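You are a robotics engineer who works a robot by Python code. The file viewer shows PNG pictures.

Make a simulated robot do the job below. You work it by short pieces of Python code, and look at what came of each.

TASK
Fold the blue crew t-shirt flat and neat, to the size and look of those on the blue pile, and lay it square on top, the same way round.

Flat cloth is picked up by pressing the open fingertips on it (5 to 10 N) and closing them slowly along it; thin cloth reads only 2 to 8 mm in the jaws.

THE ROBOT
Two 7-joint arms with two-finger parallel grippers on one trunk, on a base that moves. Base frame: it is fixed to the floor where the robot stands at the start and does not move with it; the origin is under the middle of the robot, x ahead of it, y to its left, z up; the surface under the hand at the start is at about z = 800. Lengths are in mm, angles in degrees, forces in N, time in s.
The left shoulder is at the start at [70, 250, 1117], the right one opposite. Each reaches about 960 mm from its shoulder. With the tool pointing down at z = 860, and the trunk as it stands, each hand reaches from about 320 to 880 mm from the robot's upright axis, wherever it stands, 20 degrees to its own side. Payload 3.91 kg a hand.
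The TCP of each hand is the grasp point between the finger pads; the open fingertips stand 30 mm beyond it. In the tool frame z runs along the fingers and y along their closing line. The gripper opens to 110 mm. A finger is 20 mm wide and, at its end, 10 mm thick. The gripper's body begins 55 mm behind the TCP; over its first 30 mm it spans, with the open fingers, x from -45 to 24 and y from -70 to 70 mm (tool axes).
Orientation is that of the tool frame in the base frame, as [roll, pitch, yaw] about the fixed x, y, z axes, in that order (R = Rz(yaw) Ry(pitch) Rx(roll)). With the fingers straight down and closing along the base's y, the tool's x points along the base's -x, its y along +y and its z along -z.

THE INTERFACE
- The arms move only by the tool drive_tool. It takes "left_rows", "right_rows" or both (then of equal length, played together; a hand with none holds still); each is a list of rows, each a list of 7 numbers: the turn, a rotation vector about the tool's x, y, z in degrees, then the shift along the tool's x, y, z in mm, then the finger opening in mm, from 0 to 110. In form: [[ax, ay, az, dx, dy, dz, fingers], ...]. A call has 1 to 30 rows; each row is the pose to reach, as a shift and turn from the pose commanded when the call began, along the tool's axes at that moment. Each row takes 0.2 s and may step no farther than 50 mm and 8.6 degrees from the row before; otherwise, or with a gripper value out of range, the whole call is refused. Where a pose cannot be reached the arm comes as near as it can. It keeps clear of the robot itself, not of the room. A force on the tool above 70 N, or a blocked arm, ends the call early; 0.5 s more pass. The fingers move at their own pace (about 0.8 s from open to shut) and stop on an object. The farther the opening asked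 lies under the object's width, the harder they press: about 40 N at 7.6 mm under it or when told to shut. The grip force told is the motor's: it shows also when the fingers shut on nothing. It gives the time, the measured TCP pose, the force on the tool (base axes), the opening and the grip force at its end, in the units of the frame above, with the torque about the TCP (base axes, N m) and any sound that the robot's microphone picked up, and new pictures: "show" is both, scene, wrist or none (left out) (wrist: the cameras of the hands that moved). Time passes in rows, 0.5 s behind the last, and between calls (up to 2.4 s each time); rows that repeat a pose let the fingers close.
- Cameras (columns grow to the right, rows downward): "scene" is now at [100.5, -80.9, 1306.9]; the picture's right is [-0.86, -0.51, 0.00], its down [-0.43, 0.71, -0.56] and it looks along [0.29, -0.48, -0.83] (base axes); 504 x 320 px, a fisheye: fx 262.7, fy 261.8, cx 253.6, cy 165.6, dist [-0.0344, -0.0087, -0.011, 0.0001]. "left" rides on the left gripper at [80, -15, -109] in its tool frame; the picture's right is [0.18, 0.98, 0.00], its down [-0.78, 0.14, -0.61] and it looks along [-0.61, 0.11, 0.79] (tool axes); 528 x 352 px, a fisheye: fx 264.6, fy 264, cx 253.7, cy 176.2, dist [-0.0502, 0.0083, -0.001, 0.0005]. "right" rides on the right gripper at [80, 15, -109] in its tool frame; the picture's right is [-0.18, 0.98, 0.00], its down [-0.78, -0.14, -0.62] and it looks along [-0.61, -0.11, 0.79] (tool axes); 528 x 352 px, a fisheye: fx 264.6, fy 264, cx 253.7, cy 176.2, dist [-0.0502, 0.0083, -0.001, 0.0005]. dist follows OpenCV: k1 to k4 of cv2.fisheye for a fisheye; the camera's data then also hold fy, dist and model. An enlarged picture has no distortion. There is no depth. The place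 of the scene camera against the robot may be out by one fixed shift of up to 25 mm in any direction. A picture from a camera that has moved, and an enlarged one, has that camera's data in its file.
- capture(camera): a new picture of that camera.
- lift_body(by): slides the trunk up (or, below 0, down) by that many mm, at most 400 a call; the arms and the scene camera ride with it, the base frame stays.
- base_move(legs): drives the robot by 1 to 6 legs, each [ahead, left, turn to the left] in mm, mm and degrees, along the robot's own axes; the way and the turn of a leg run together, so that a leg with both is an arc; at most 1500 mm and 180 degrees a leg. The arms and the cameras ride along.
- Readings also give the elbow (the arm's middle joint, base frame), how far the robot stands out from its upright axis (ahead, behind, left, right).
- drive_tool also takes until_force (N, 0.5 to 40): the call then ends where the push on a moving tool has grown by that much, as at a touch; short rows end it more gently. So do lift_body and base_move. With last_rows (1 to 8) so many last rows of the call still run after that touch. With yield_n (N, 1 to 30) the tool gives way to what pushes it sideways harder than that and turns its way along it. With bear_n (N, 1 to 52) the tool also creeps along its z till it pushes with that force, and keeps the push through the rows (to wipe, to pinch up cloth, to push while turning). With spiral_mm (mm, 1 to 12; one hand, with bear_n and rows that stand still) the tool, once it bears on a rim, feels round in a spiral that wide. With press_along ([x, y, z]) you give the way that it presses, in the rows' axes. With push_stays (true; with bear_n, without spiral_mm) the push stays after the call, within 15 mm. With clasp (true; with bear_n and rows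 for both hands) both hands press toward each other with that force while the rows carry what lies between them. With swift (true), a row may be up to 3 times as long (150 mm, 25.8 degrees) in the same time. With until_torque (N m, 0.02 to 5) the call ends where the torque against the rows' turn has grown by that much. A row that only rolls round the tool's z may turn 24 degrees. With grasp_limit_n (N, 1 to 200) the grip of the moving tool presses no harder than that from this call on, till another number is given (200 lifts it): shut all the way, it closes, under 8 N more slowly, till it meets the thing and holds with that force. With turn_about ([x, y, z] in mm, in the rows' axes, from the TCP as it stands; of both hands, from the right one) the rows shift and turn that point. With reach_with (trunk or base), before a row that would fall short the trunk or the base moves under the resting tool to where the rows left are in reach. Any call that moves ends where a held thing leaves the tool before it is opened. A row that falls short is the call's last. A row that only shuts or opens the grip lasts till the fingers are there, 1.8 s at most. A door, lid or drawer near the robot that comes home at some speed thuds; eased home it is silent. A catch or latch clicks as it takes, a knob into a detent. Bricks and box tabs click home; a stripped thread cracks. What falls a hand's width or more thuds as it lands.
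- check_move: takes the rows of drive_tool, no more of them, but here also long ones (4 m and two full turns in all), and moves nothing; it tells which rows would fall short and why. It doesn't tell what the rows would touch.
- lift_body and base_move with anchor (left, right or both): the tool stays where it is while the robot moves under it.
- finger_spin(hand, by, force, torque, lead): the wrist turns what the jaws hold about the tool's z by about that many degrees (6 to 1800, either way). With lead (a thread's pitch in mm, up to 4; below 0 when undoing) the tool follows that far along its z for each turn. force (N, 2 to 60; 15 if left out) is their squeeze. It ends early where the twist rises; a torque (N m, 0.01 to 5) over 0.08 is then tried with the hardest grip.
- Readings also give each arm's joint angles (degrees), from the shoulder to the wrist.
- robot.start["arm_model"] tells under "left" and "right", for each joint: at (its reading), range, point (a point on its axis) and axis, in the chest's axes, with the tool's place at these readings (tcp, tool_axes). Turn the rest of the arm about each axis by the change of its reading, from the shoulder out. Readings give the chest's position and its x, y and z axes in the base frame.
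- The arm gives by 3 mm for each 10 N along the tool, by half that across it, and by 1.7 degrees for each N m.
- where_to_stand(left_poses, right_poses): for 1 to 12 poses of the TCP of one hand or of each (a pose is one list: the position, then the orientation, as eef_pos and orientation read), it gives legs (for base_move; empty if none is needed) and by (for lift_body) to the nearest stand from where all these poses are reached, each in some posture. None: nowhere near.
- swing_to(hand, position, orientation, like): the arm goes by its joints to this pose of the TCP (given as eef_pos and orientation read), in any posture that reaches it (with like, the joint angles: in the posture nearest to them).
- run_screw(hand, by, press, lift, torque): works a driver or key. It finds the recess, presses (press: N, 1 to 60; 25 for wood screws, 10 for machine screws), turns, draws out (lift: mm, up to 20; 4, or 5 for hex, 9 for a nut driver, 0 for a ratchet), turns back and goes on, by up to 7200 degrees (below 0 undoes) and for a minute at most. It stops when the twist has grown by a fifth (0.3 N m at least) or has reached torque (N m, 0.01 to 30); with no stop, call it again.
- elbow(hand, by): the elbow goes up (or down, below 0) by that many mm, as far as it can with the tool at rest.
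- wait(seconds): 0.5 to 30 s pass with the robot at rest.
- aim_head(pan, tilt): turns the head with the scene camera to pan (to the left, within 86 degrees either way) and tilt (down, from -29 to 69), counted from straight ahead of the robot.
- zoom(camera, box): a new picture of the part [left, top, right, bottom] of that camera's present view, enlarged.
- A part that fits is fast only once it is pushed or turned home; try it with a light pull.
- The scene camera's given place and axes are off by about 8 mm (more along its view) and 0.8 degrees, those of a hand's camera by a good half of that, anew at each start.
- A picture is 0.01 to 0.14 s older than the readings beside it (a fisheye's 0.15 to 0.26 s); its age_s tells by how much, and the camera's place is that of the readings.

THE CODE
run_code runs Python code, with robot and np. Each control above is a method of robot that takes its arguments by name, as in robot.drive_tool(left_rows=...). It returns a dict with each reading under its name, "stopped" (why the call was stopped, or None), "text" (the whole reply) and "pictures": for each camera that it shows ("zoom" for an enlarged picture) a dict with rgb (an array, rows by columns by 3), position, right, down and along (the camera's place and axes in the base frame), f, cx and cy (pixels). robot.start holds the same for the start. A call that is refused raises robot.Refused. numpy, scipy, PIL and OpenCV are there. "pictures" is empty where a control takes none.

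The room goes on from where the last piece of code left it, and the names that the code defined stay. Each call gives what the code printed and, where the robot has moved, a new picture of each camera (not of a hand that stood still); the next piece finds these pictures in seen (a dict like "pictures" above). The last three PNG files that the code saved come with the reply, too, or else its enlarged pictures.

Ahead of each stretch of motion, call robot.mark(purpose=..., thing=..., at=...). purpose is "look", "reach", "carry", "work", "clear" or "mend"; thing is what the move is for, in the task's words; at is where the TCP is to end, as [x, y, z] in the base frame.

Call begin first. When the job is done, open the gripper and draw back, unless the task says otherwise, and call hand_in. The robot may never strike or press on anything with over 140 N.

Request:
begin()

```text
The code runs in /workdir/runs/start0.
t: 0.0
left_eef_pos: [492.0, -90.5, 1117.1]
left_orientation: [-180.0, 0.2, -180.0]
left_force: [0.0, 0.0, 0.0]
left_ft_torque: [0.0, 0.0, 0.0]
left_opening: 109.9
left_grasp_force: 0.0
left_joint angles: [110.9, 6.6, -85.5, 90.5, -69.4, 96.3, -94.2]
left_elbow: [443.0, 276.1, 1261.1]
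right_eef_pos: [330.8, -477.9, 1103.3]
right_orientation: [179.8, -0.3, -179.7]
right_force: [0.0, 0.0, 0.0]
right_ft_torque: [0.0, 0.0, 0.0]
right_opening: 109.9
right_grasp_force: 0.1
right_joint angles: [28.3, 128.1, -19.8, 125.9, 124.9, -81.6, 16.9]
right_elbow: [-28.1, -569.0, 1339.0]
trunk travel left (down, up): [-552.0, 388.0]
robot x, y, heading: [-2.3, -2.4, -0.2]
stands out: [540.0, 290.0, 330.0, 650.0]
chest position: [3.0, -2.2, 1116.7]
chest axes: [[1.0, 0.0, -0.0027], [0.0, 1.0, 0.0018], [0.0027, -0.0018, 1.0]]
head pan, tilt: [-59.1, 55.6]
at 0 s; pictures: scene, right, left
```

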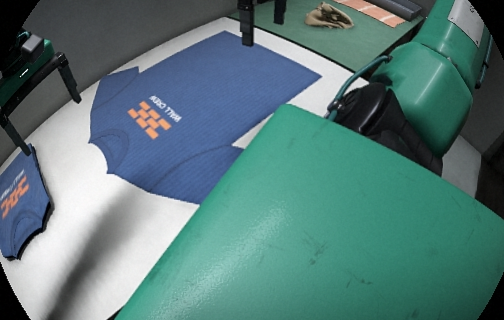

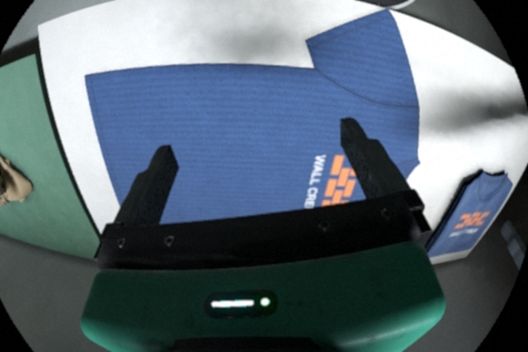

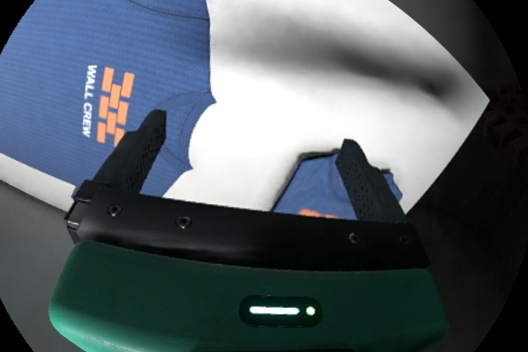

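```python
import numpy as np, cv2, json
from PIL import Image
s=robot.start
print(s.keys())
for k,v in s['pictures'].items():
    print(k,{a:(b if a!='rgb' else b.shape) for a,b in v.items()})
print(s['arm_model'])
print(s['text'] if 'text' in s else '')
for k,v in s['pictures'].items():
    Image.fromarray(v['rgb']).resize((v['rgb'].shape[1]*3,v['rgb'].shape[0]*3),Image.BICUBIC).save(f's_{k}.png')
```

```text
dict_keys(['stopped', 'text', 't', 'left_eef_pos', 'left_orientation', 'left_force', 'left_ft_torque', 'left_opening', 'left_grasp_force', 'left_joint angles', 'left_elbow', 'right_eef_pos', 'right_orientation', 'right_force', 'right_ft_torque', 'right_opening', 'right_grasp_force', 'right_joint angles', 'right_elbow', 'trunk travel left (down, up)', 'robot x, y, heading', 'stands out', 'chest position', 'chest axes', 'head pan, tilt', 'pictures', 'arm_model'])
scene {'position': array([ 100.5,  -80.9, 1306.9]), 'right': array([-0.8577, -0.5141,  0.0014]), 'down': array([-0.4257,  0.7087, -0.5626]), 'along': array([ 0.2883, -0.4831, -0.8267]), 'f': 262.7, 'cx': 253.6, 'cy': 165.6, 'fy': 261.8, 'dist': array([-0.0344, -0.0087, -0.011 ,  0.0001]), 'model': 'fisheye', 'age_s': 0.238, 'rgb': (320, 504, 3)}
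right {'position': array([ 250.5, -464.2, 1212.9]), 'right': array([0.1752, 0.9845, 0.0023]), 'down': array([ 0.7791, -0.14  ,  0.6111]), 'along': array([ 0.6019, -0.1053, -0.7916]), 'f': 264.6, 'cx': 253.7, 'cy': 176.2, 'fy': 264.0, 'dist': array([-0.0502,  0.0083, -0.001 ,  0.0005]), 'model': 'fisheye', 'age_s': 0.211, 'rgb': (352, 528, 3)}
left {'position': array([ 411.2, -105.1, 1225.6]), 'right': array([-1.764e-01,  9.843e-01, -6.000e-04]), 'down': array([0.7739, 0.1391, 0.6178]), 'along': array([ 0.6082,  0.1087, -0.7863]), 'f': 264.6, 'cx': 253.7, 'cy': 176.2, 'fy': 264.0, 'dist': array([-0.0502,  0.0083, -0.001 ,  0.0005]), 'model': 'fisheye', 'age_s': 0.219, 'rgb': (352, 528, 3)}
{'left': {'at': [110.86, 6.63, -85.51, 90.49, -69.4, 96.27, -94.19], 'range': [[-66.0, 170.0], [-23.0, 147.0], [-147.0, 147.0], [2.0, 144.0], [-164.0, 164.0], [-115.0, 115.0], [-172.0, 172.0]], 'point': [[67.0, 176.4, 0.2], [67.0, 252.0, 0.1], [178.3, 266.0, 42.8], [439.5, 278.7, 144.8], [466.5, 163.5, 165.3], [484.5, -85.9, 193.7], [484.9, -86.1, 138.7]], 'axis': [[0.0, -1.0, 0.0018], [-0.3586, 0.0017, 0.9335], [-0.9273, -0.116, -0.356], [0.3659, -0.0794, -0.9273], [-0.0714, 0.991, -0.1131], [0.9973, 0.0728, 0.0079], [-0.0082, 0.0032, 1.0]], 'slides': [False, False, False, False, False, False, False], 'tcp': [486.0, -86.5, 3.7], 'tool_axes': [[-1.0, 0.0003, -0.0082], [0.0003, 1.0, -0.0032], [0.0082, -0.0032, -1.0]]}, 'right': {'at': [28.26, 128.12, -19.76, 125.86, 124.93, -81.64, 16.87], 'range': [[-66.0, 170.0], [-23.0, 147.0], [-147.0, 147.0], [2.0, 144.0], [-164.0, 164.0], [-115.0, 115.0], [-172.0, 172.0]], 'point': [[67.0, -172.4, 0.8], [67.0, -248.0, 1.0], [31.8, -342.2, 66.3], [-31.4, -566.4, 223.0], [87.0, -547.1, 217.1], [324.8, -473.8, 180.6], [324.9, -473.8, 125.6]], 'axis':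 [[0.0, -1.0, 0.0018], [-0.8795, -0.0009, -0.4759], [-0.2938, -0.7857, 0.5444], [-0.055, 0.5824, 0.811], [0.9455, 0.2914, -0.1452], [0.2946, -0.9556, 0.0003], [0.0003, -0.0002, -1.0]], 'slides': [False, False, False, False, False, False, False], 'tcp': [324.9, -473.8, -9.4], 'tool_axes': [[-1.0, -0.0046, -0.0003], [-0.0046, 1.0, -0.0002], [0.0003, -0.0002, -1.0]]}}
t: 0.0
left_eef_pos: [492.0, -90.5, 1117.1]
left_orientation: [-180.0, 0.2, -180.0]
left_force: [0.0, 0.0, 0.0]
left_ft_torque: [0.0, 0.0, 0.0]
left_opening: 109.9
left_grasp_force: 0.0
left_joint angles: [110.9, 6.6, -85.5, 90.5, -69.4, 96.3, -94.2]
left_elbow: [443.0, 276.1, 1261.1]
right_eef_pos: [330.8, -477.9, 1103.3]
right_orientation: [179.8, -0.3, -179.7]
right_force: [0.0, 0.0, 0.0]
right_ft_torque: [0.0, 0.0, 0.0]
right_opening: 109.9
right_grasp_force: 0.1
right_joint angles: [28.3, 128.1, -19.8, 125.9, 124.9, -81.6, 16.9]
right_elbow: [-28.1, -569.0, 1339.0]
trunk travel left (down, up): [-552.0, 388.0]
robot x, y, heading: [-2.3, -2.4, -0.2]
stands out: [540.0, 290.0, 330.0, 650.0]
chest position: [3.0, -2.2, 1116.7]
chest axes: [[1.0, 0.0, -0.0027], [0.0, 1.0, 0.0018], [0.0027, -0.0018, 1.0]]
head pan, tilt: [-59.1, 55.6]
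at 0 s; pictures: s_scene.png, s_right.png, s_left.png
```

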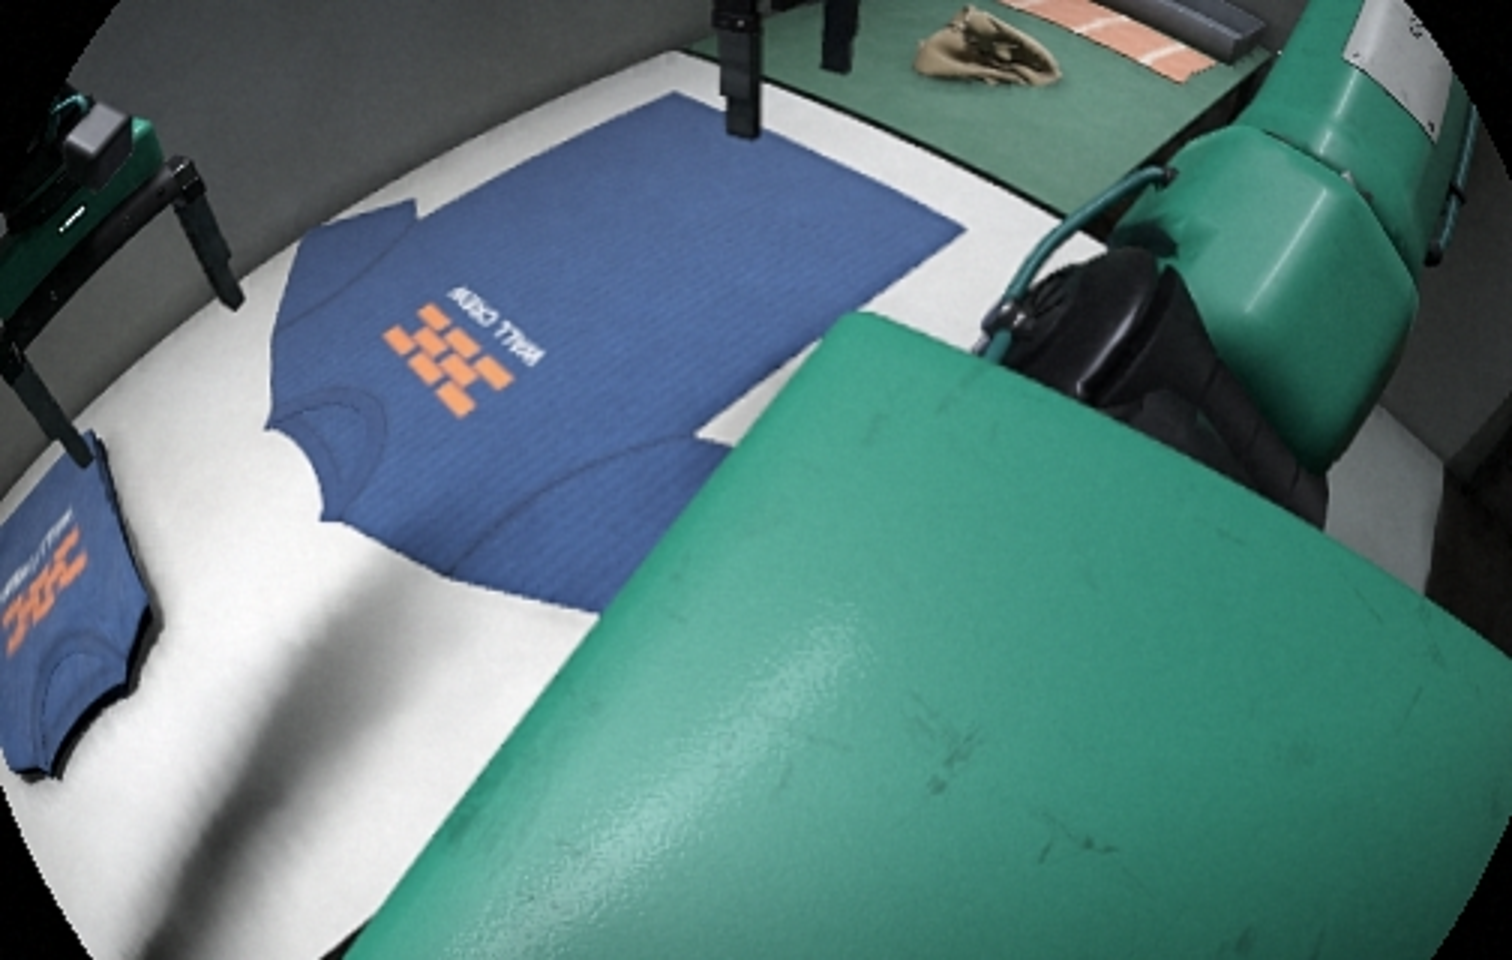

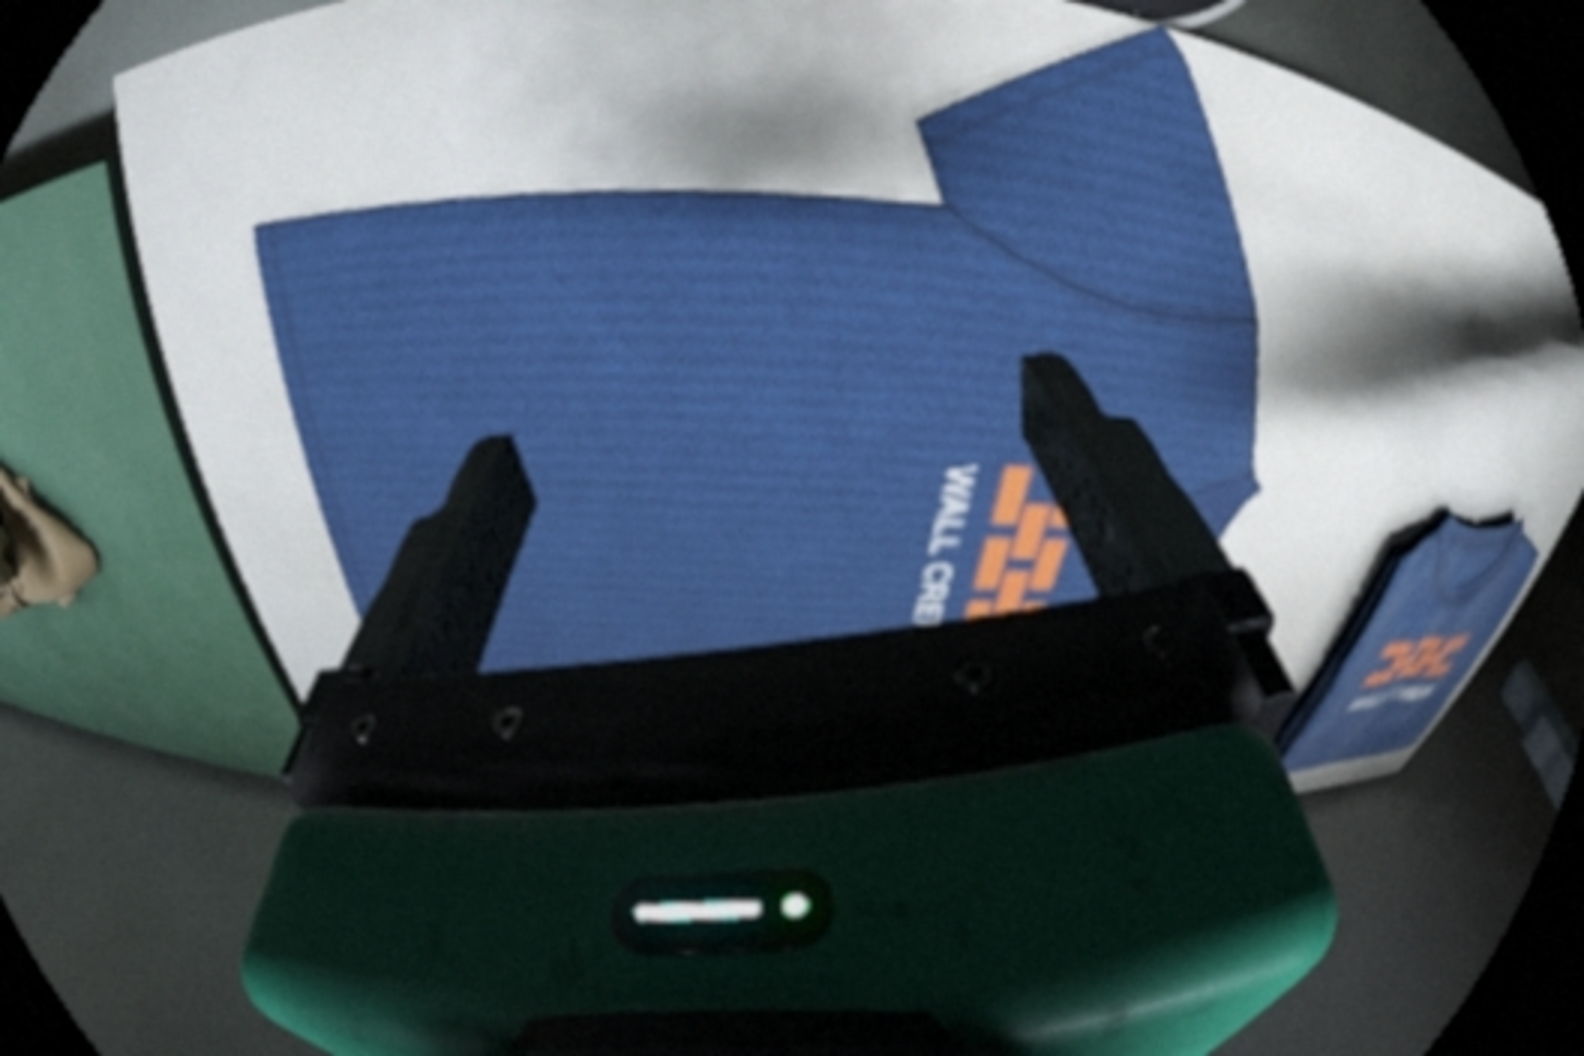

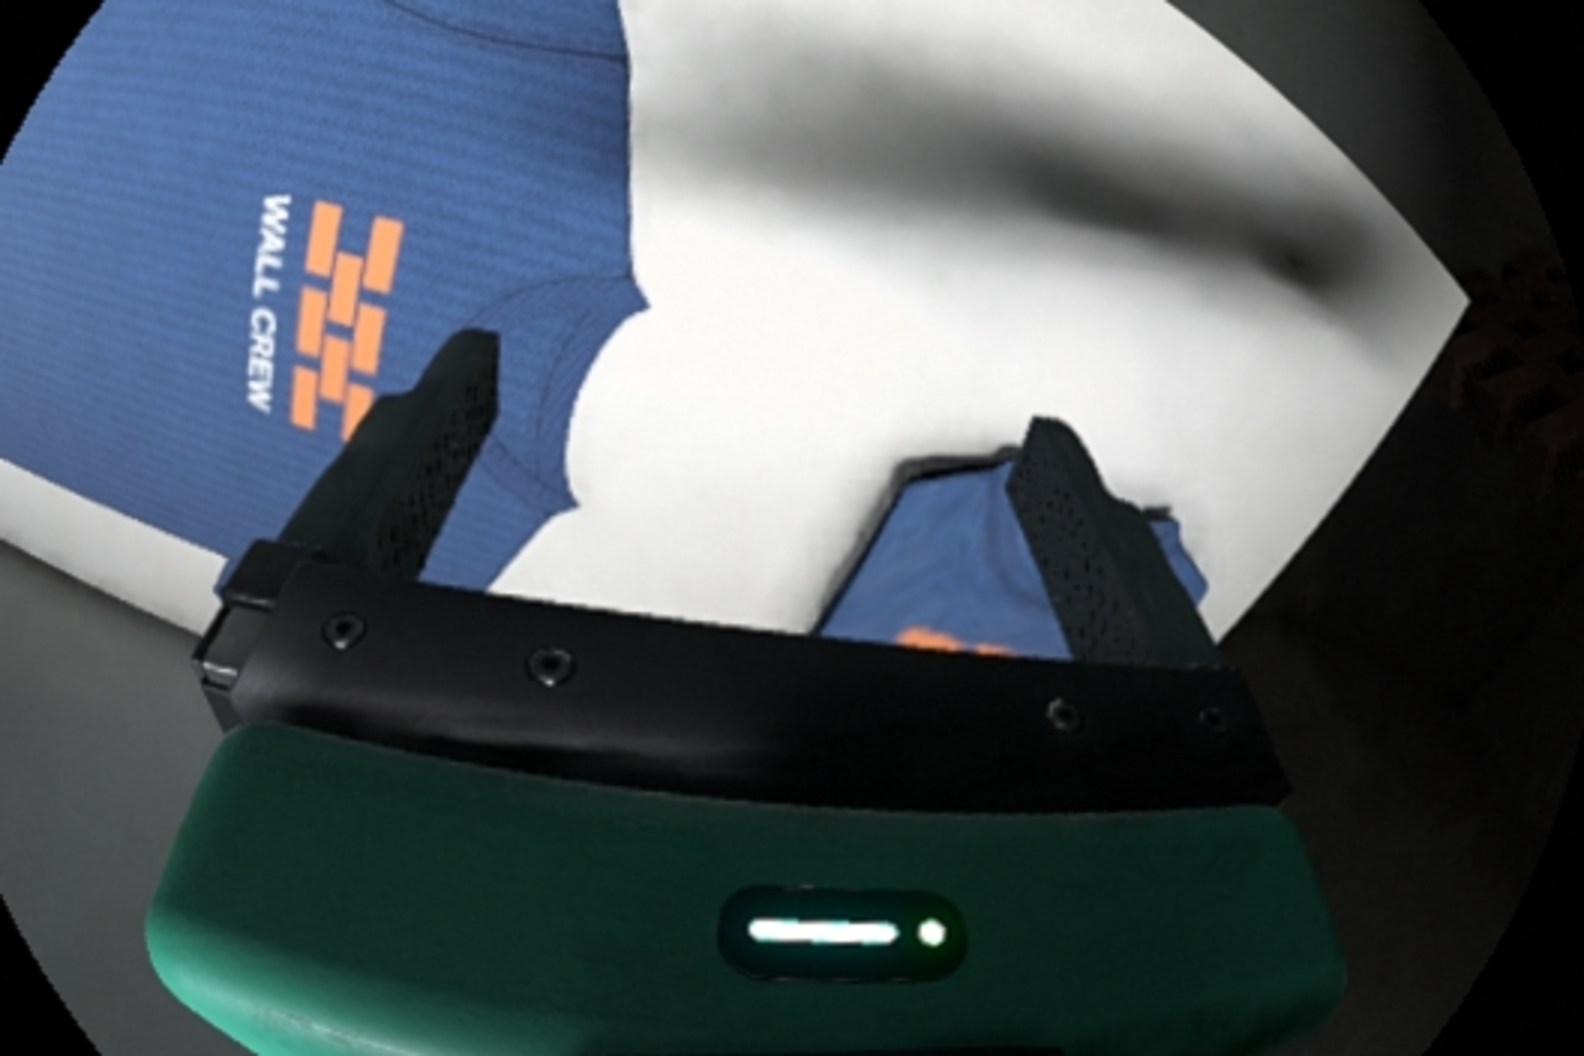

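```python
from scipy.spatial.transform import Rotation as Rot
from PIL import ImageDraw
def proj(c,P):
    P=np.asarray(P,float); d=P-np.asarray(c['position'])
    x=d@np.asarray(c['right']); y=d@np.asarray(c['down']); z=d@np.asarray(c['along'])
    if c.get('model')=='fisheye':
        r=np.hypot(x,y)+1e-9; th=np.arctan2(r,z); k=c['dist']
        td=th*(1+k[0]*th**2+k[1]*th**4+k[2]*th**6+k[3]*th**8)
        u=c['cx']+c['f']*td*x/r; v=c['cy']+c.get('fy',c['f'])*td*y/r
        bad=th>1.25
    else:
        u=c['cx']+c['f']*x/z; v=c['cy']+c.get('fy',c['f'])*y/z; bad=z<=0
    u=np.where(bad,-1e3,u); v=np.where(bad,-1e3,v)
    return np.stack([u,v],-1)
def ray(c,u,v):
    a=(u-c['cx'])/c['f']; b=(v-c['cy'])/c.get('fy',c['f'])
    if c.get('model')=='fisheye':
        td=np.hypot(a,b)+1e-12; k=c['dist']; th=td
        for i in range(30):
            th=td/(1+k[0]*th**2+k[1]*th**4+k[2]*th**6+k[3]*th**8)
        d=np.array([np.sin(th)*a/td,np.sin(th)*b/td,np.cos(th)])
    else: d=np.array([a,b,1.])
    d=d[0]*np.asarray(c['right'])+d[1]*np.asarray(c['down'])+d[2]*np.asarray(c['along'])
    return d/np.linalg.norm(d)
def hit(c,u,v,z=800):
    d=ray(c,u,v); p=np.asarray(c['position']); return p+d*(z-p[2])/d[2]
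def ortho(c,x0=0,x1=1000,y0=-1100,y1=500,z=800,s=1.0,grid=100,name=None):
    # picture: up=+x, left=+y
    xs=x1-np.arange(int((x1-x0)*s))/s; ys=y1-np.arange(int((y1-y0)*s))/s
    X,Y=np.meshgrid(xs,ys,indexing='ij'); P=np.stack([X,Y,np.full_like(X,z)],-1)
    uv=proj(c,P).astype(np.float32)
    im=cv2.remap(c['rgb'],uv[...,0],uv[...,1],cv2.INTER_CUBIC)
    if grid:
        im=im.copy(); ov=im.copy()
        for x in range(int(np.ceil(x0/grid))*grid,int(x1)+1,grid):
            r=int(round((x1-x)*s)); cv2.line(ov,(0,r),(im.shape[1],r),(255,255,0),1); cv2.putText(im,str(x),(2,r-2),0,0.45,(255,0,0),1); cv2.putText(ov,str(x),(2,r-2),0,0.45,(255,0,0),1)
        for y in range(int(np.ceil(y0/grid))*grid,int(y1)+1,grid):
            q=int(round((y1-y)*s)); cv2.line(ov,(q,0),(q,im.shape[0]),(255,255,0),1); cv2.putText(im,str(y),(q+2,12),0,0.45,(255,0,0),1); cv2.putText(ov,str(y),(q+2,12),0,0.45,(255,0,0),1)
        im=cv2.addWeighted(im,0.65,ov,0.35,0)
    if name: Image.fromarray(im).save(name)
    return im
S0=s['pictures']
for k in S0: ortho(S0[k],x0=-200,x1=1100,y0=-1200,y1=600,s=0.8,name=f'o_{k}.png')
```

```text
at 0 s; pictures: o_scene.png, o_right.png, o_left.png
```

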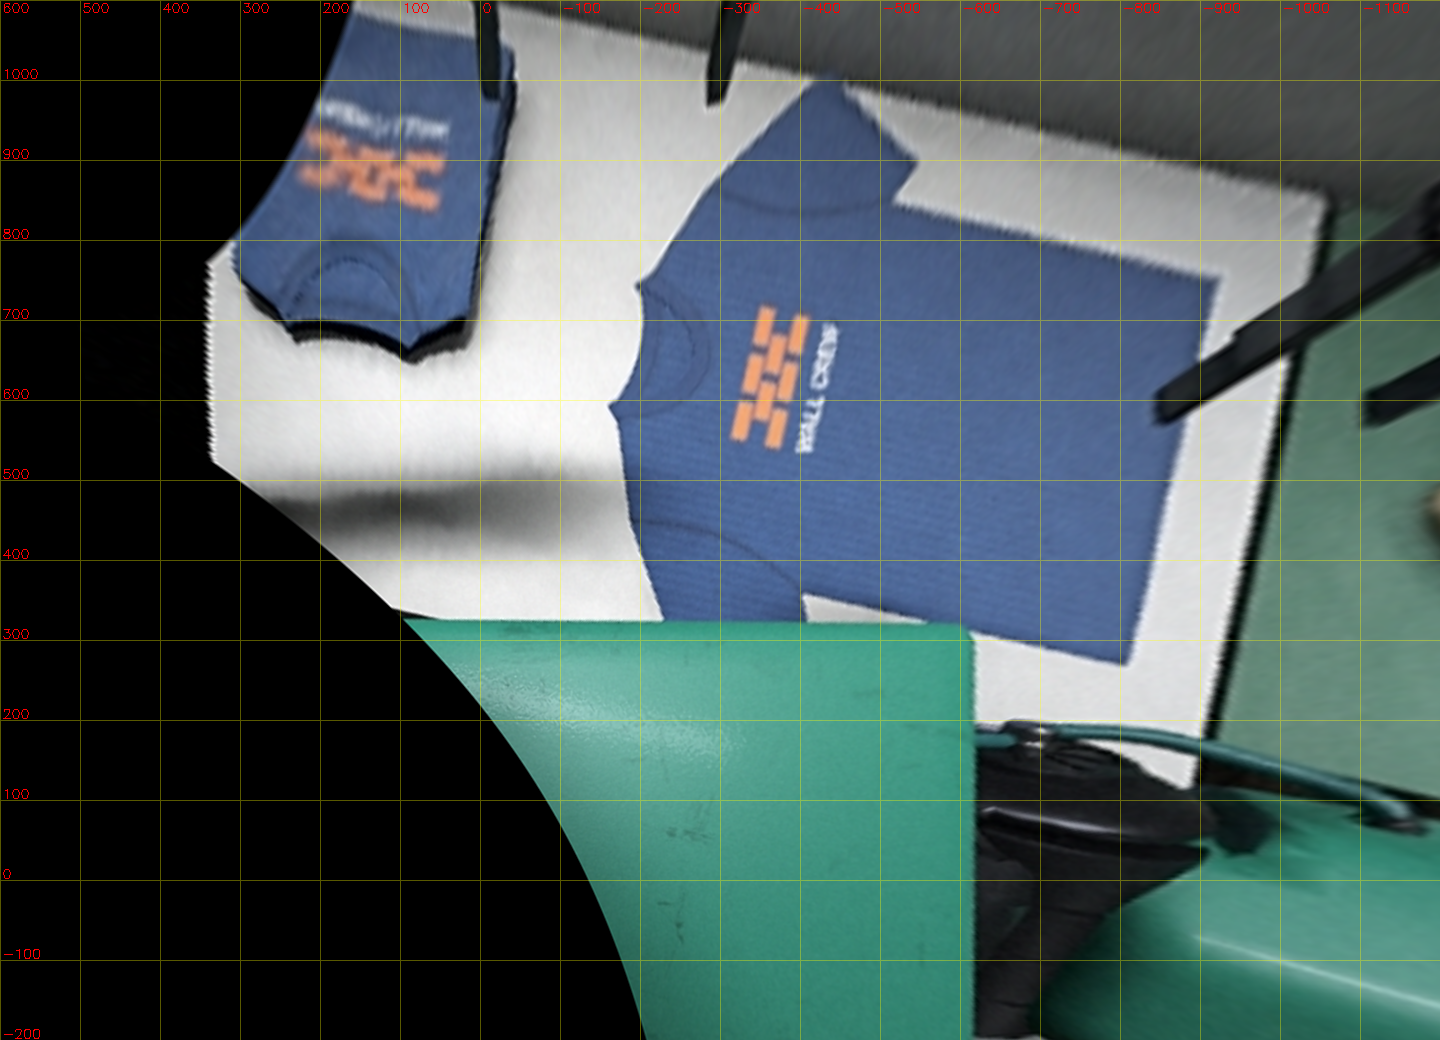

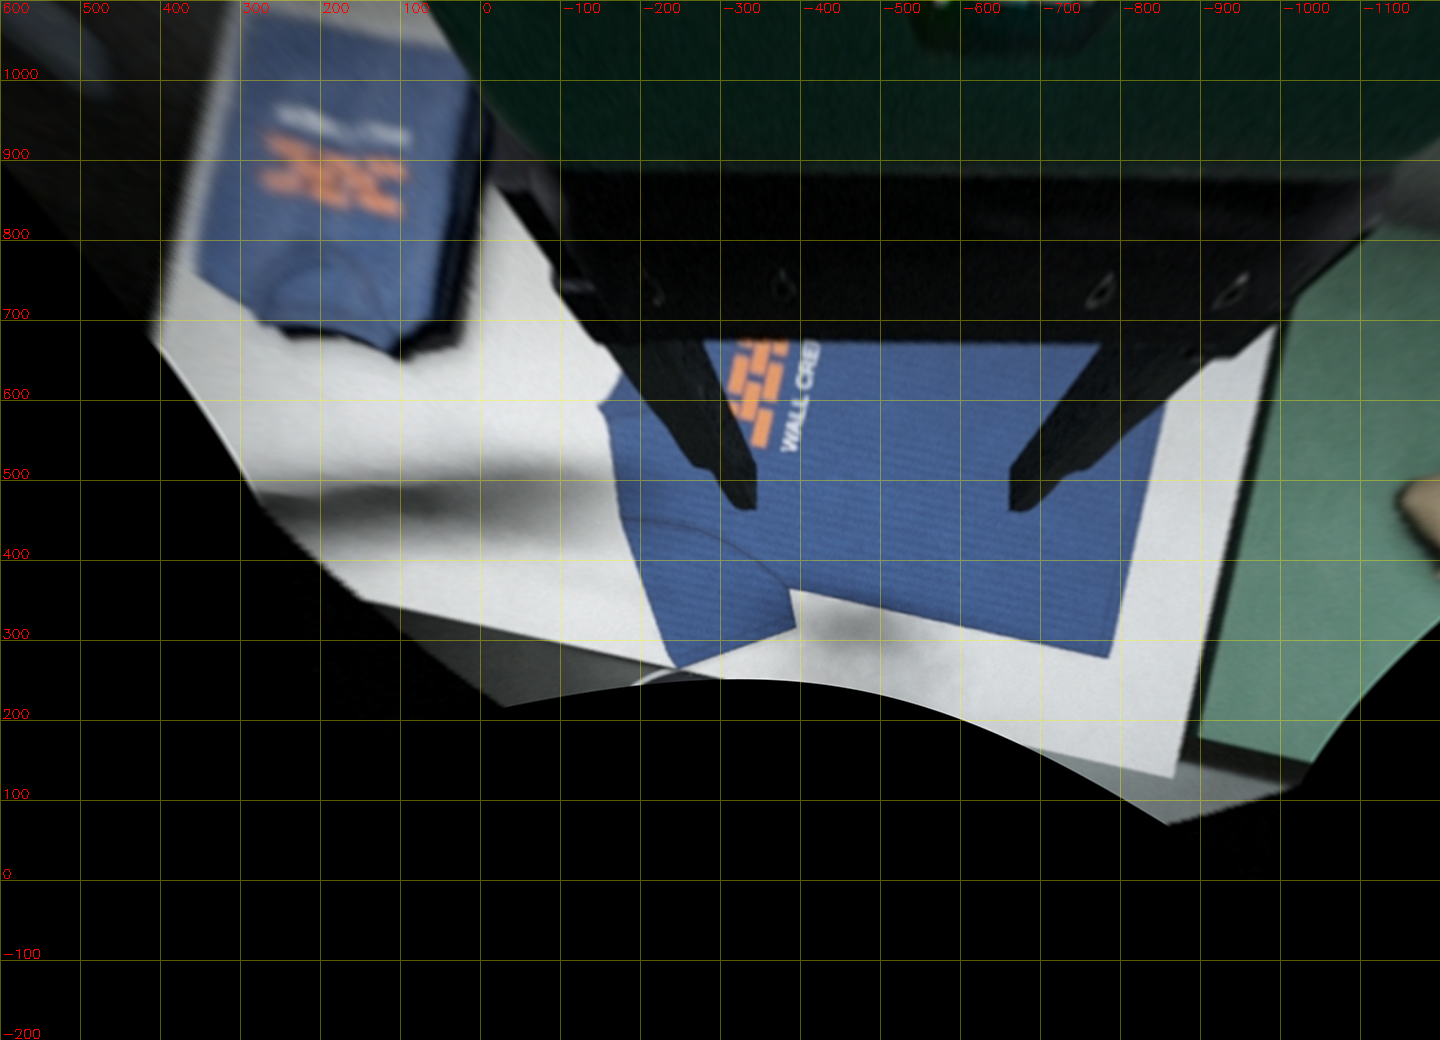

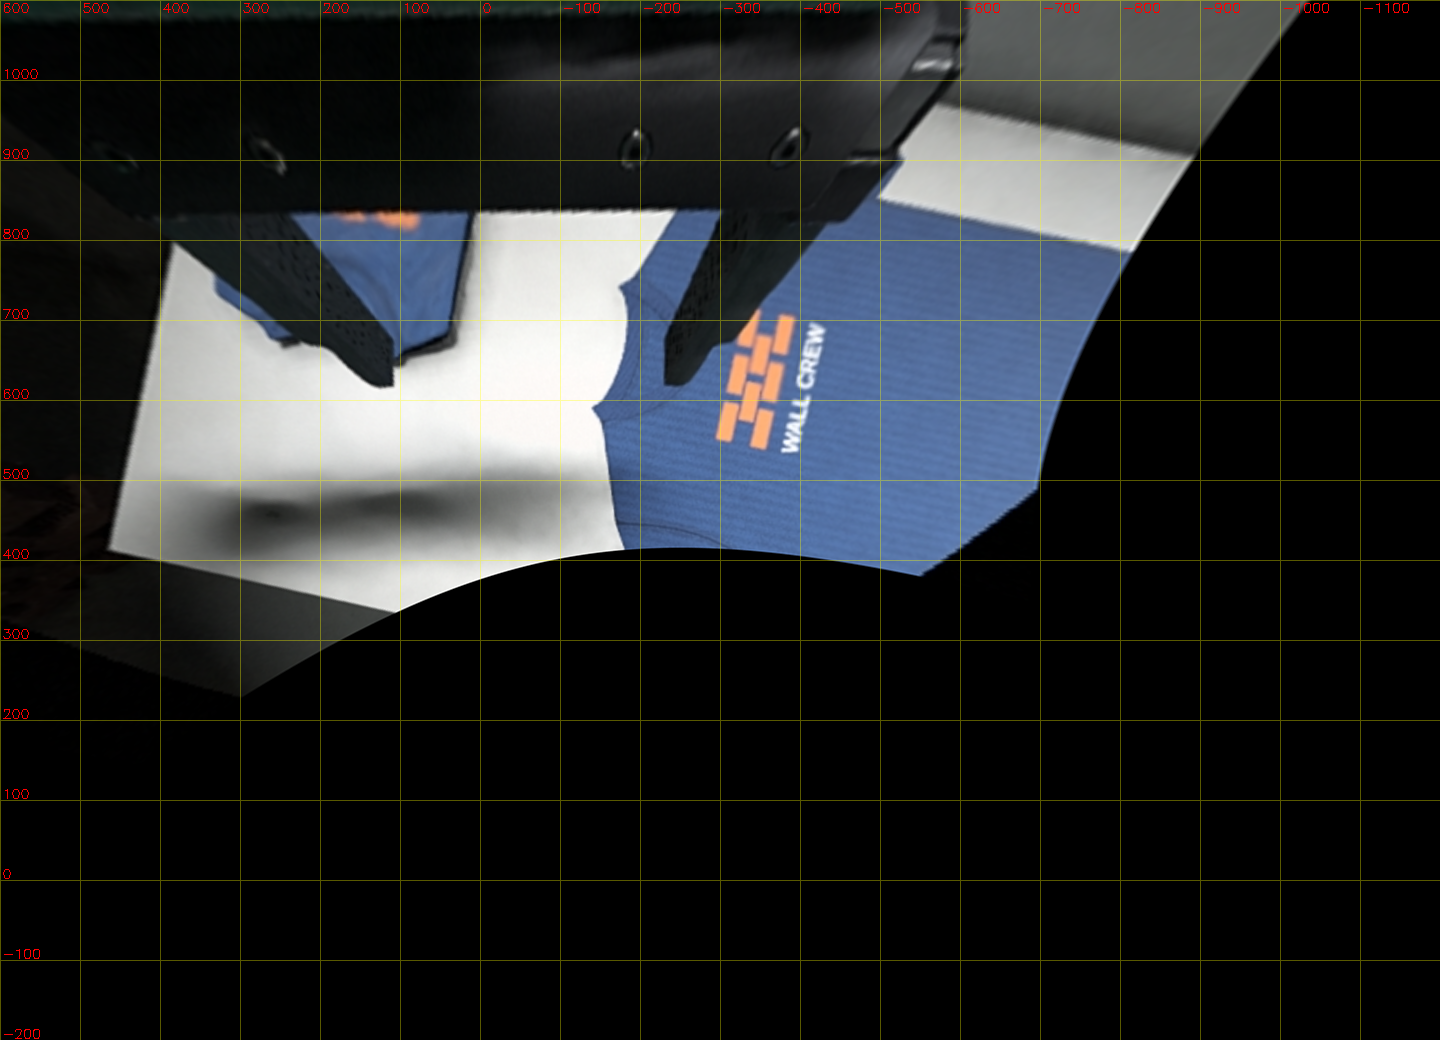

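```python
robot.mark(purpose="look",thing="blue pile",at=[492,-90,1117])
r=robot.aim_head(pan=10,tilt=38)
print(r['text'])
H1=r['pictures']['scene']
ortho(H1,x0=200,x1=1400,y0=-900,y1=900,s=0.8,name='o1.png')
uv=proj(H1,[[860,170,830]]);print(uv)
u,v=uv[0]
z=robot.zoom(camera='scene',box=[int(u-75),int(v-55),int(u+75),int(v+55)])
Z1=z['pictures']['zoom']
print({a:(b if a!='rgb' else b.shape) for a,b in Z1.items()})
Image.fromarray(Z1['rgb']).save('z1.png')
```

```text
t: 1.8
left_eef_pos: [491.9, -90.8, 1117.2]
left_orientation: [179.9, 0.1, -180.0]
left_force: [-0.1, 0.2, 0.0]
left_ft_torque: [-0.02, 0.0, -0.01]
left_opening: 109.9
left_grasp_force: 0.0
left_joint angles: [110.9, 6.5, -85.5, 90.4, -69.3, 96.4, -94.2]
left_elbow: [443.0, 276.1, 1261.1]
right_eef_pos: [330.7, -478.1, 1103.0]
right_orientation: [179.7, -0.3, -179.7]
right_force: [0.0, -0.1, 0.1]
right_ft_torque: [0.0, 0.0, -0.01]
right_opening: 109.9
right_grasp_force: 0.0
right_joint angles: [28.3, 128.1, -19.8, 125.8, 124.9, -81.7, 16.8]
right_elbow: [-28.1, -568.9, 1338.0]
trunk travel left (down, up): [-552.0, 388.0]
robot x, y, heading: [-2.3, -2.4, -0.2]
stands out: [540.0, 290.0, 330.0, 650.0]
chest position: [3.0, -2.2, 1116.7]
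chest axes: [[1.0, 0.0, -0.0027], [0.0, 1.0, 0.0018], [0.0027, -0.0018, 1.0]]
head pan, tilt: [10.1, 37.9]
[[245.24741075 154.46226841]]
{'position': array([ 166.2,   17.5, 1338.9]), 'right': array([ 0.1747, -0.9846, -0.0023]), 'down': array([-0.6076, -0.106 , -0.7871]), 'along': array([ 0.7748,  0.1389, -0.6168]), 'f': 833.1, 'cx': 282.7, 'cy': 292.3, 'age_s': 0.229, 'rgb': (504, 504, 3)}
at 2 s; pictures: scene, o1.png, z1.png
```

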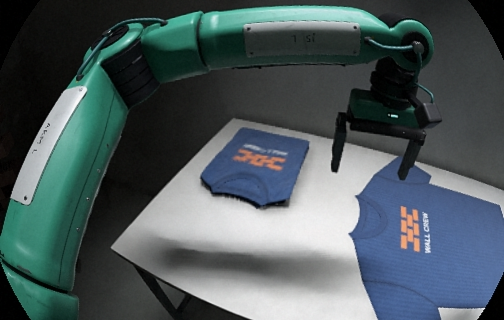

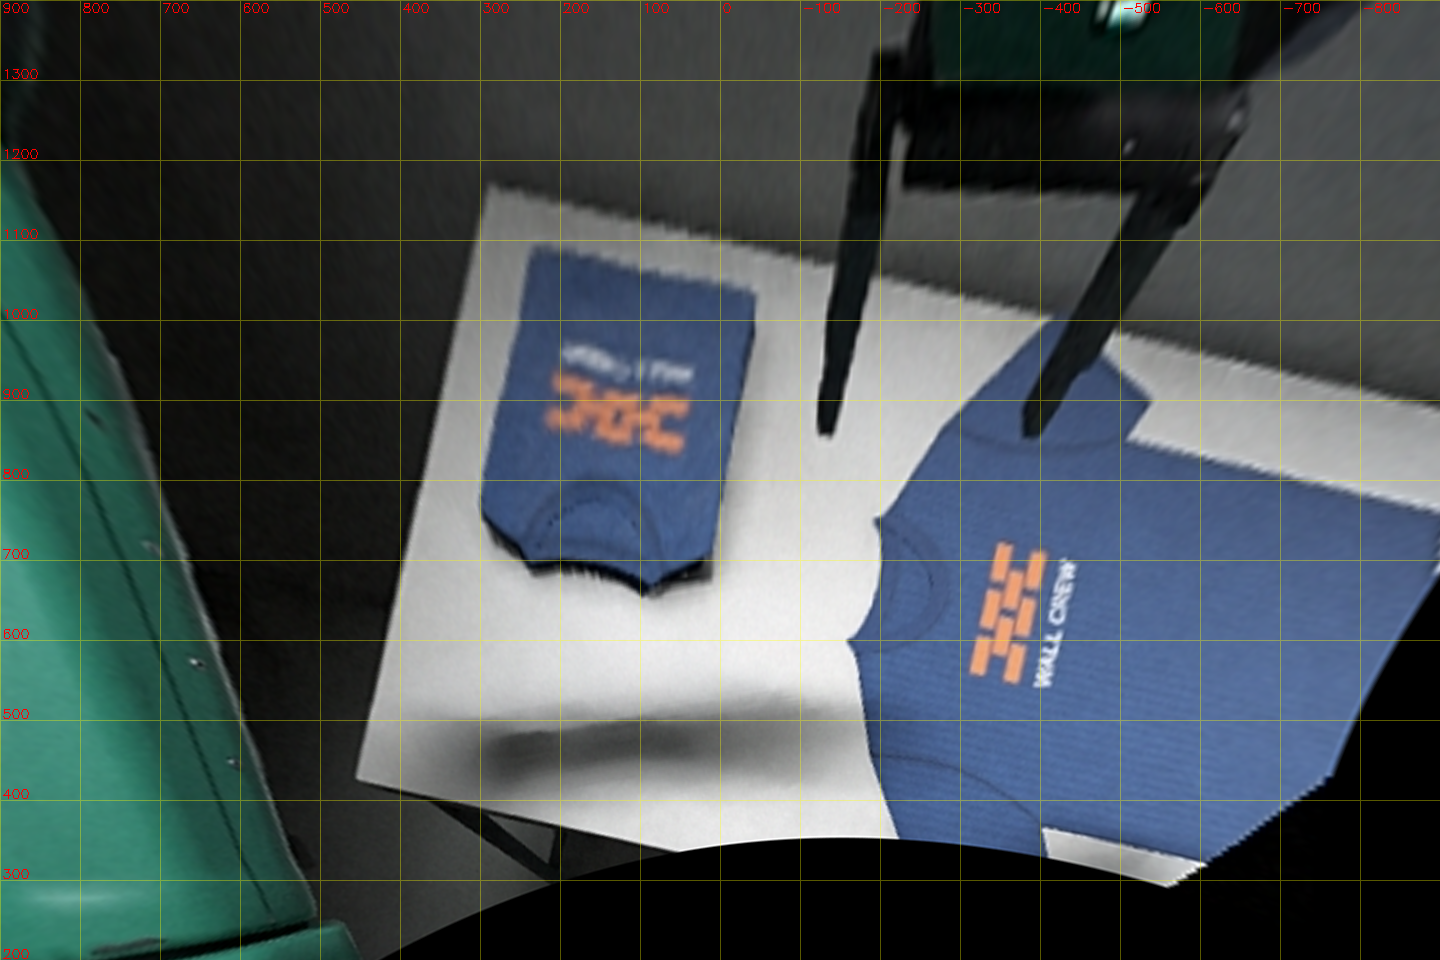

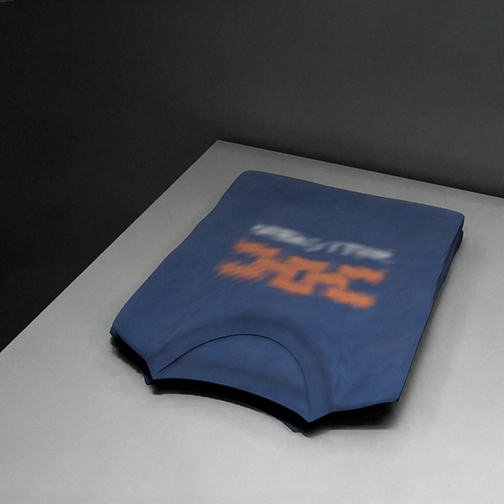

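```python
def gam(a,g=0.5): return (255*(a/255.)**g).astype(np.uint8)
def zoom(cam,box):
    return robot.zoom(camera=cam,box=[int(b) for b in box])['pictures']['zoom']
Z2=zoom('scene',[195,110,315,230])
Image.fromarray(gam(Z2['rgb'],0.6)).resize((1260,1260),Image.BICUBIC).save('z2.png')
Z3=zoom('scene',[240,140,320,220])
Image.fromarray(gam(Z3['rgb'],0.6)).resize((1008,1008),Image.BICUBIC).save('z3.png')
Image.fromarray(gam(H1['rgb'],0.4)).resize((1512,960),Image.BICUBIC).save('h1.png')
```

```text
at 2 s; pictures: z2.png, z3.png, h1.png
```

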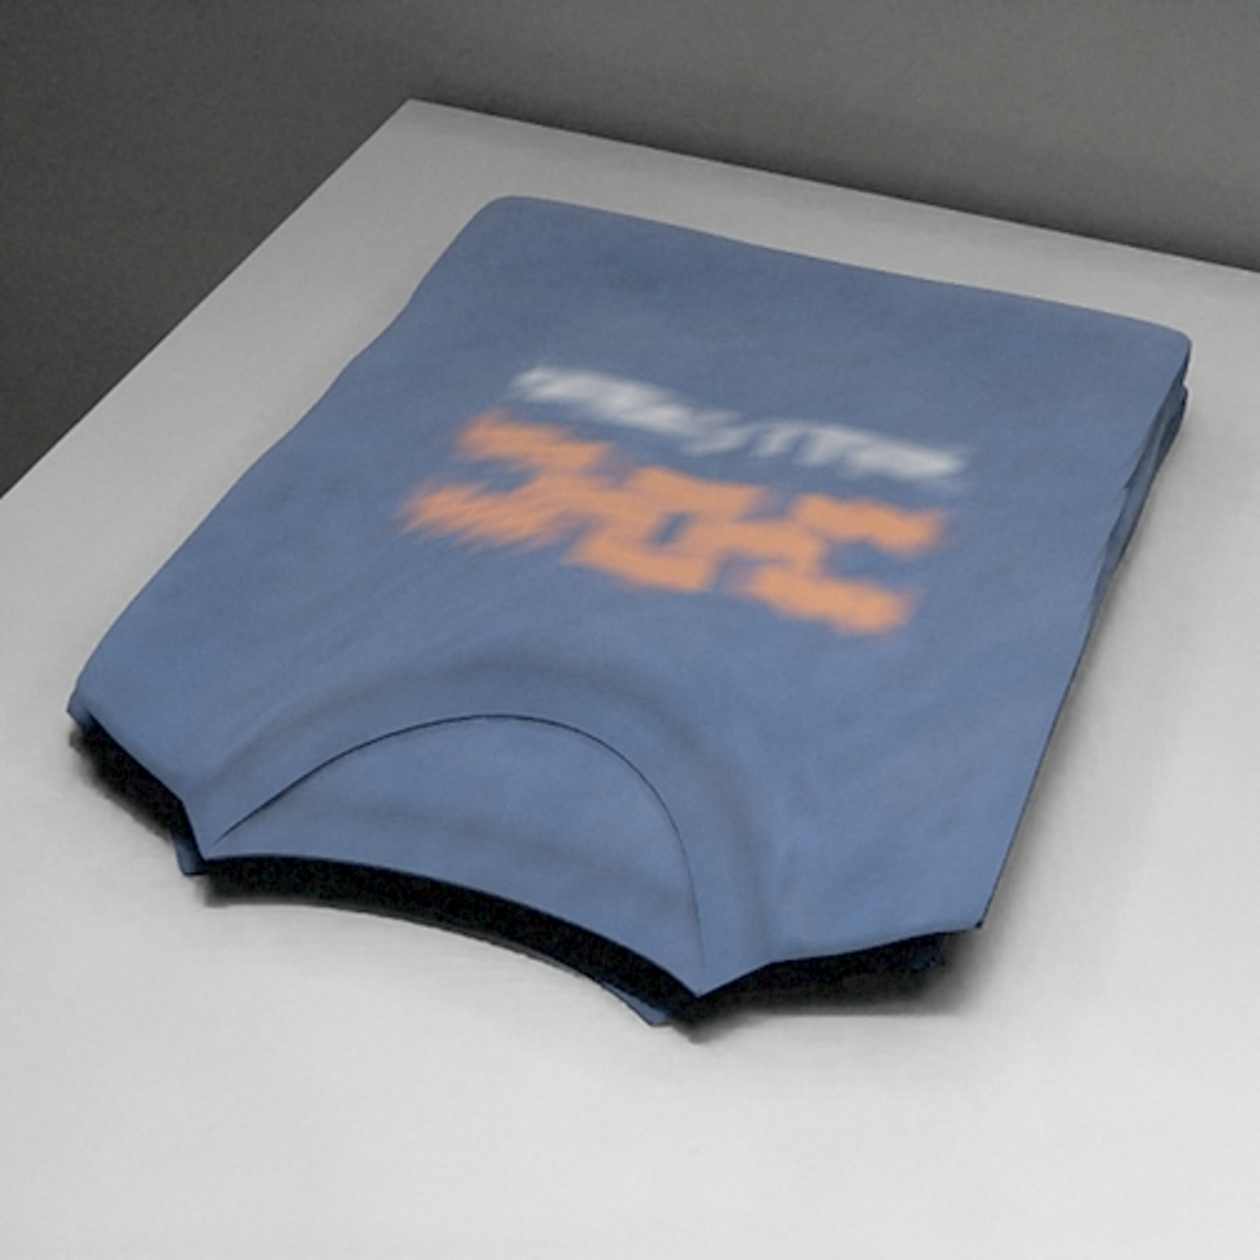

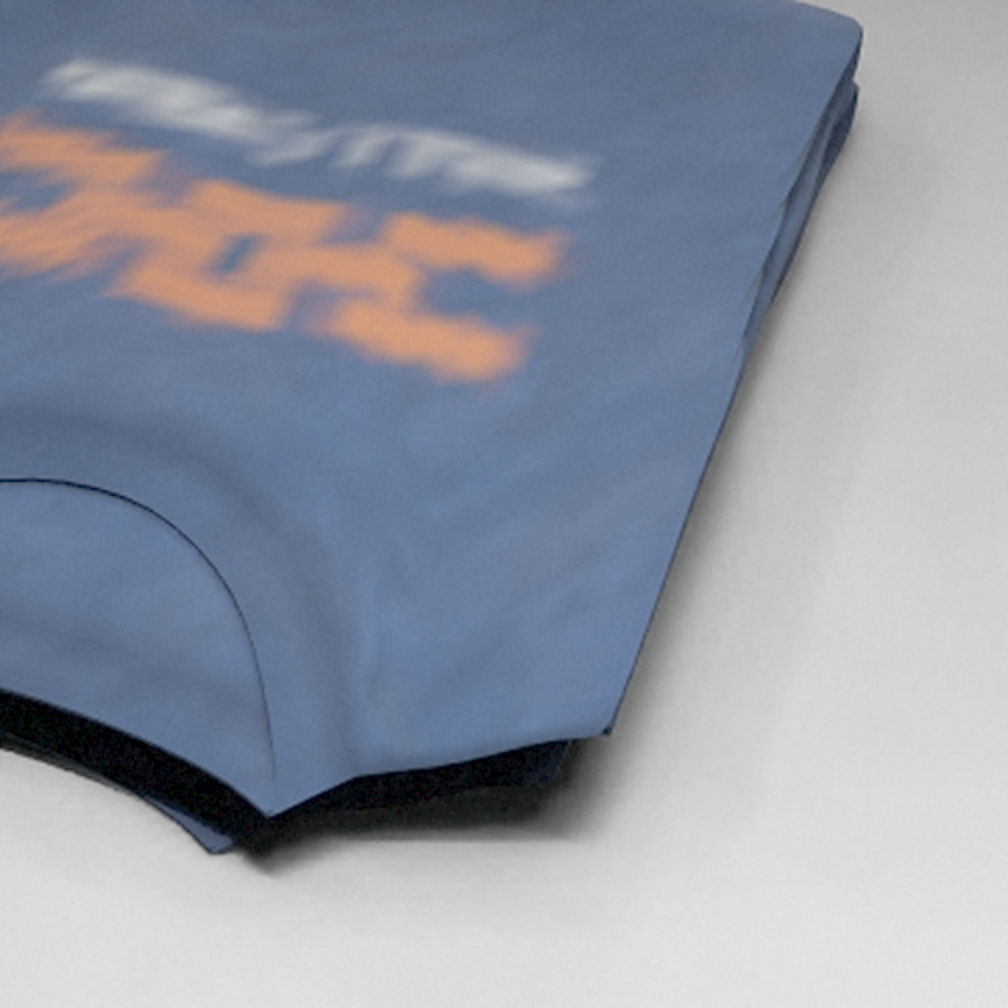

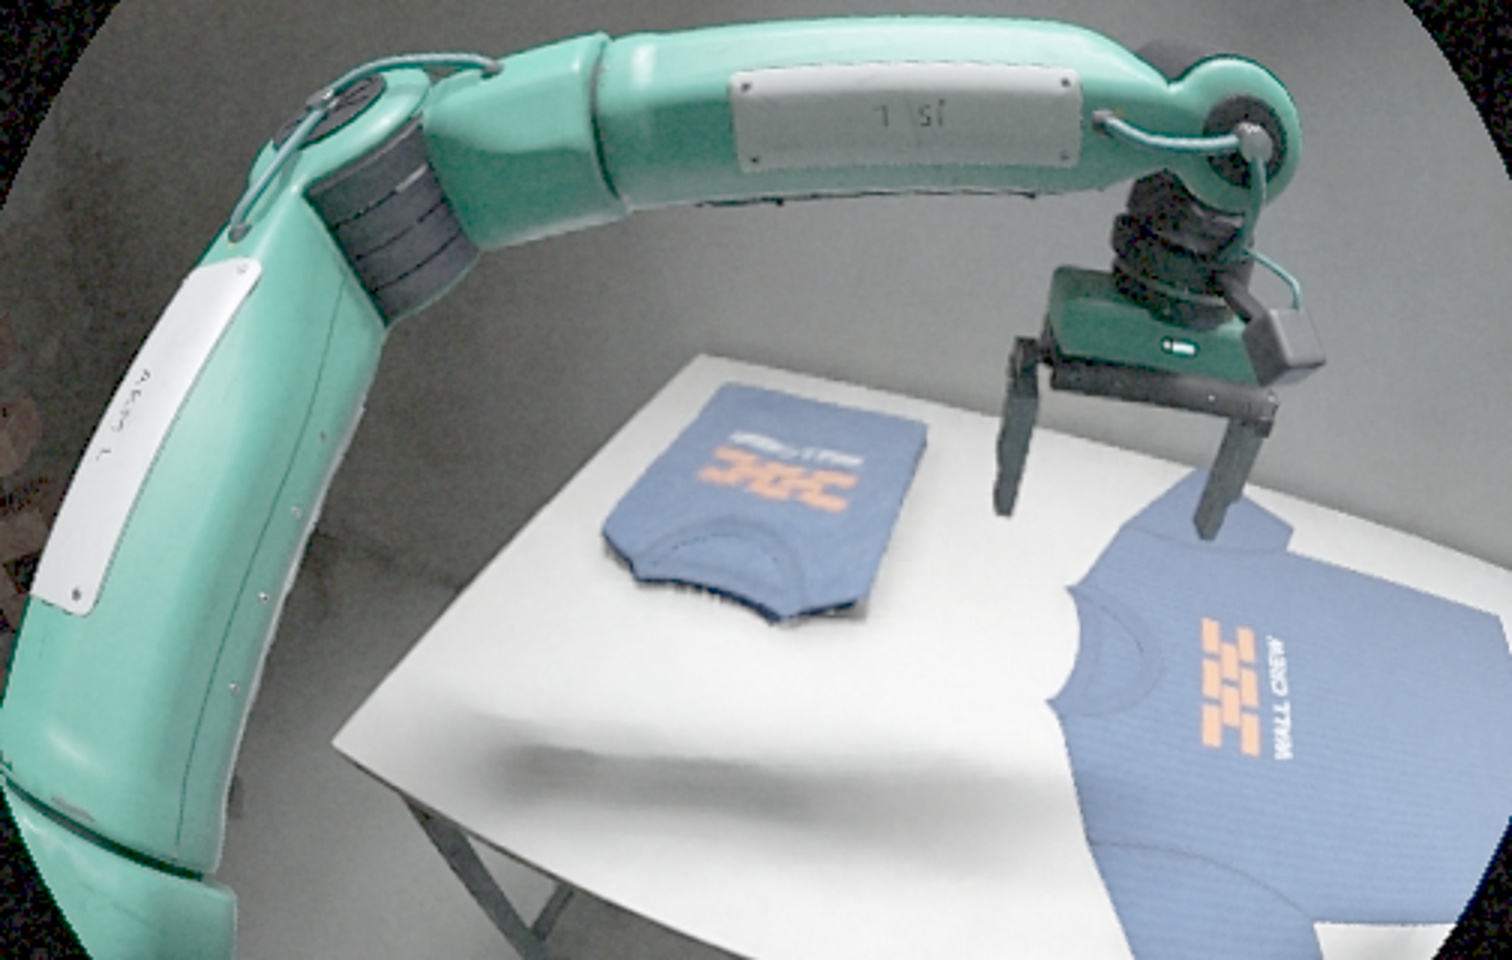

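```python
ZR1=zoom('right',[420,150,528,270])
Image.fromarray(gam(ZR1['rgb'],0.6)).resize((ZR1['rgb'].shape[1]*2,ZR1['rgb'].shape[0]*2),Image.BICUBIC).save('zr1.png')
ZL1=zoom('left',[265,110,415,230])
Image.fromarray(gam(ZL1['rgb'],0.6)).resize((ZL1['rgb'].shape[1]*2,ZL1['rgb'].shape[0]*2),Image.BICUBIC).save('zl1.png')
ZL2=zoom('left',[60,40,240,200])
Image.fromarray(gam(ZL2['rgb'],0.8)).resize((ZL2['rgb'].shape[1]*2,ZL2['rgb'].shape[0]*2),Image.BICUBIC).save('zl2.png')
print(ZR1['rgb'].shape,ZL1['rgb'].shape)
```

```text
(528, 528, 3) (528, 528, 3)
at 2 s; pictures: zr1.png, zl1.png, zl2.png
```

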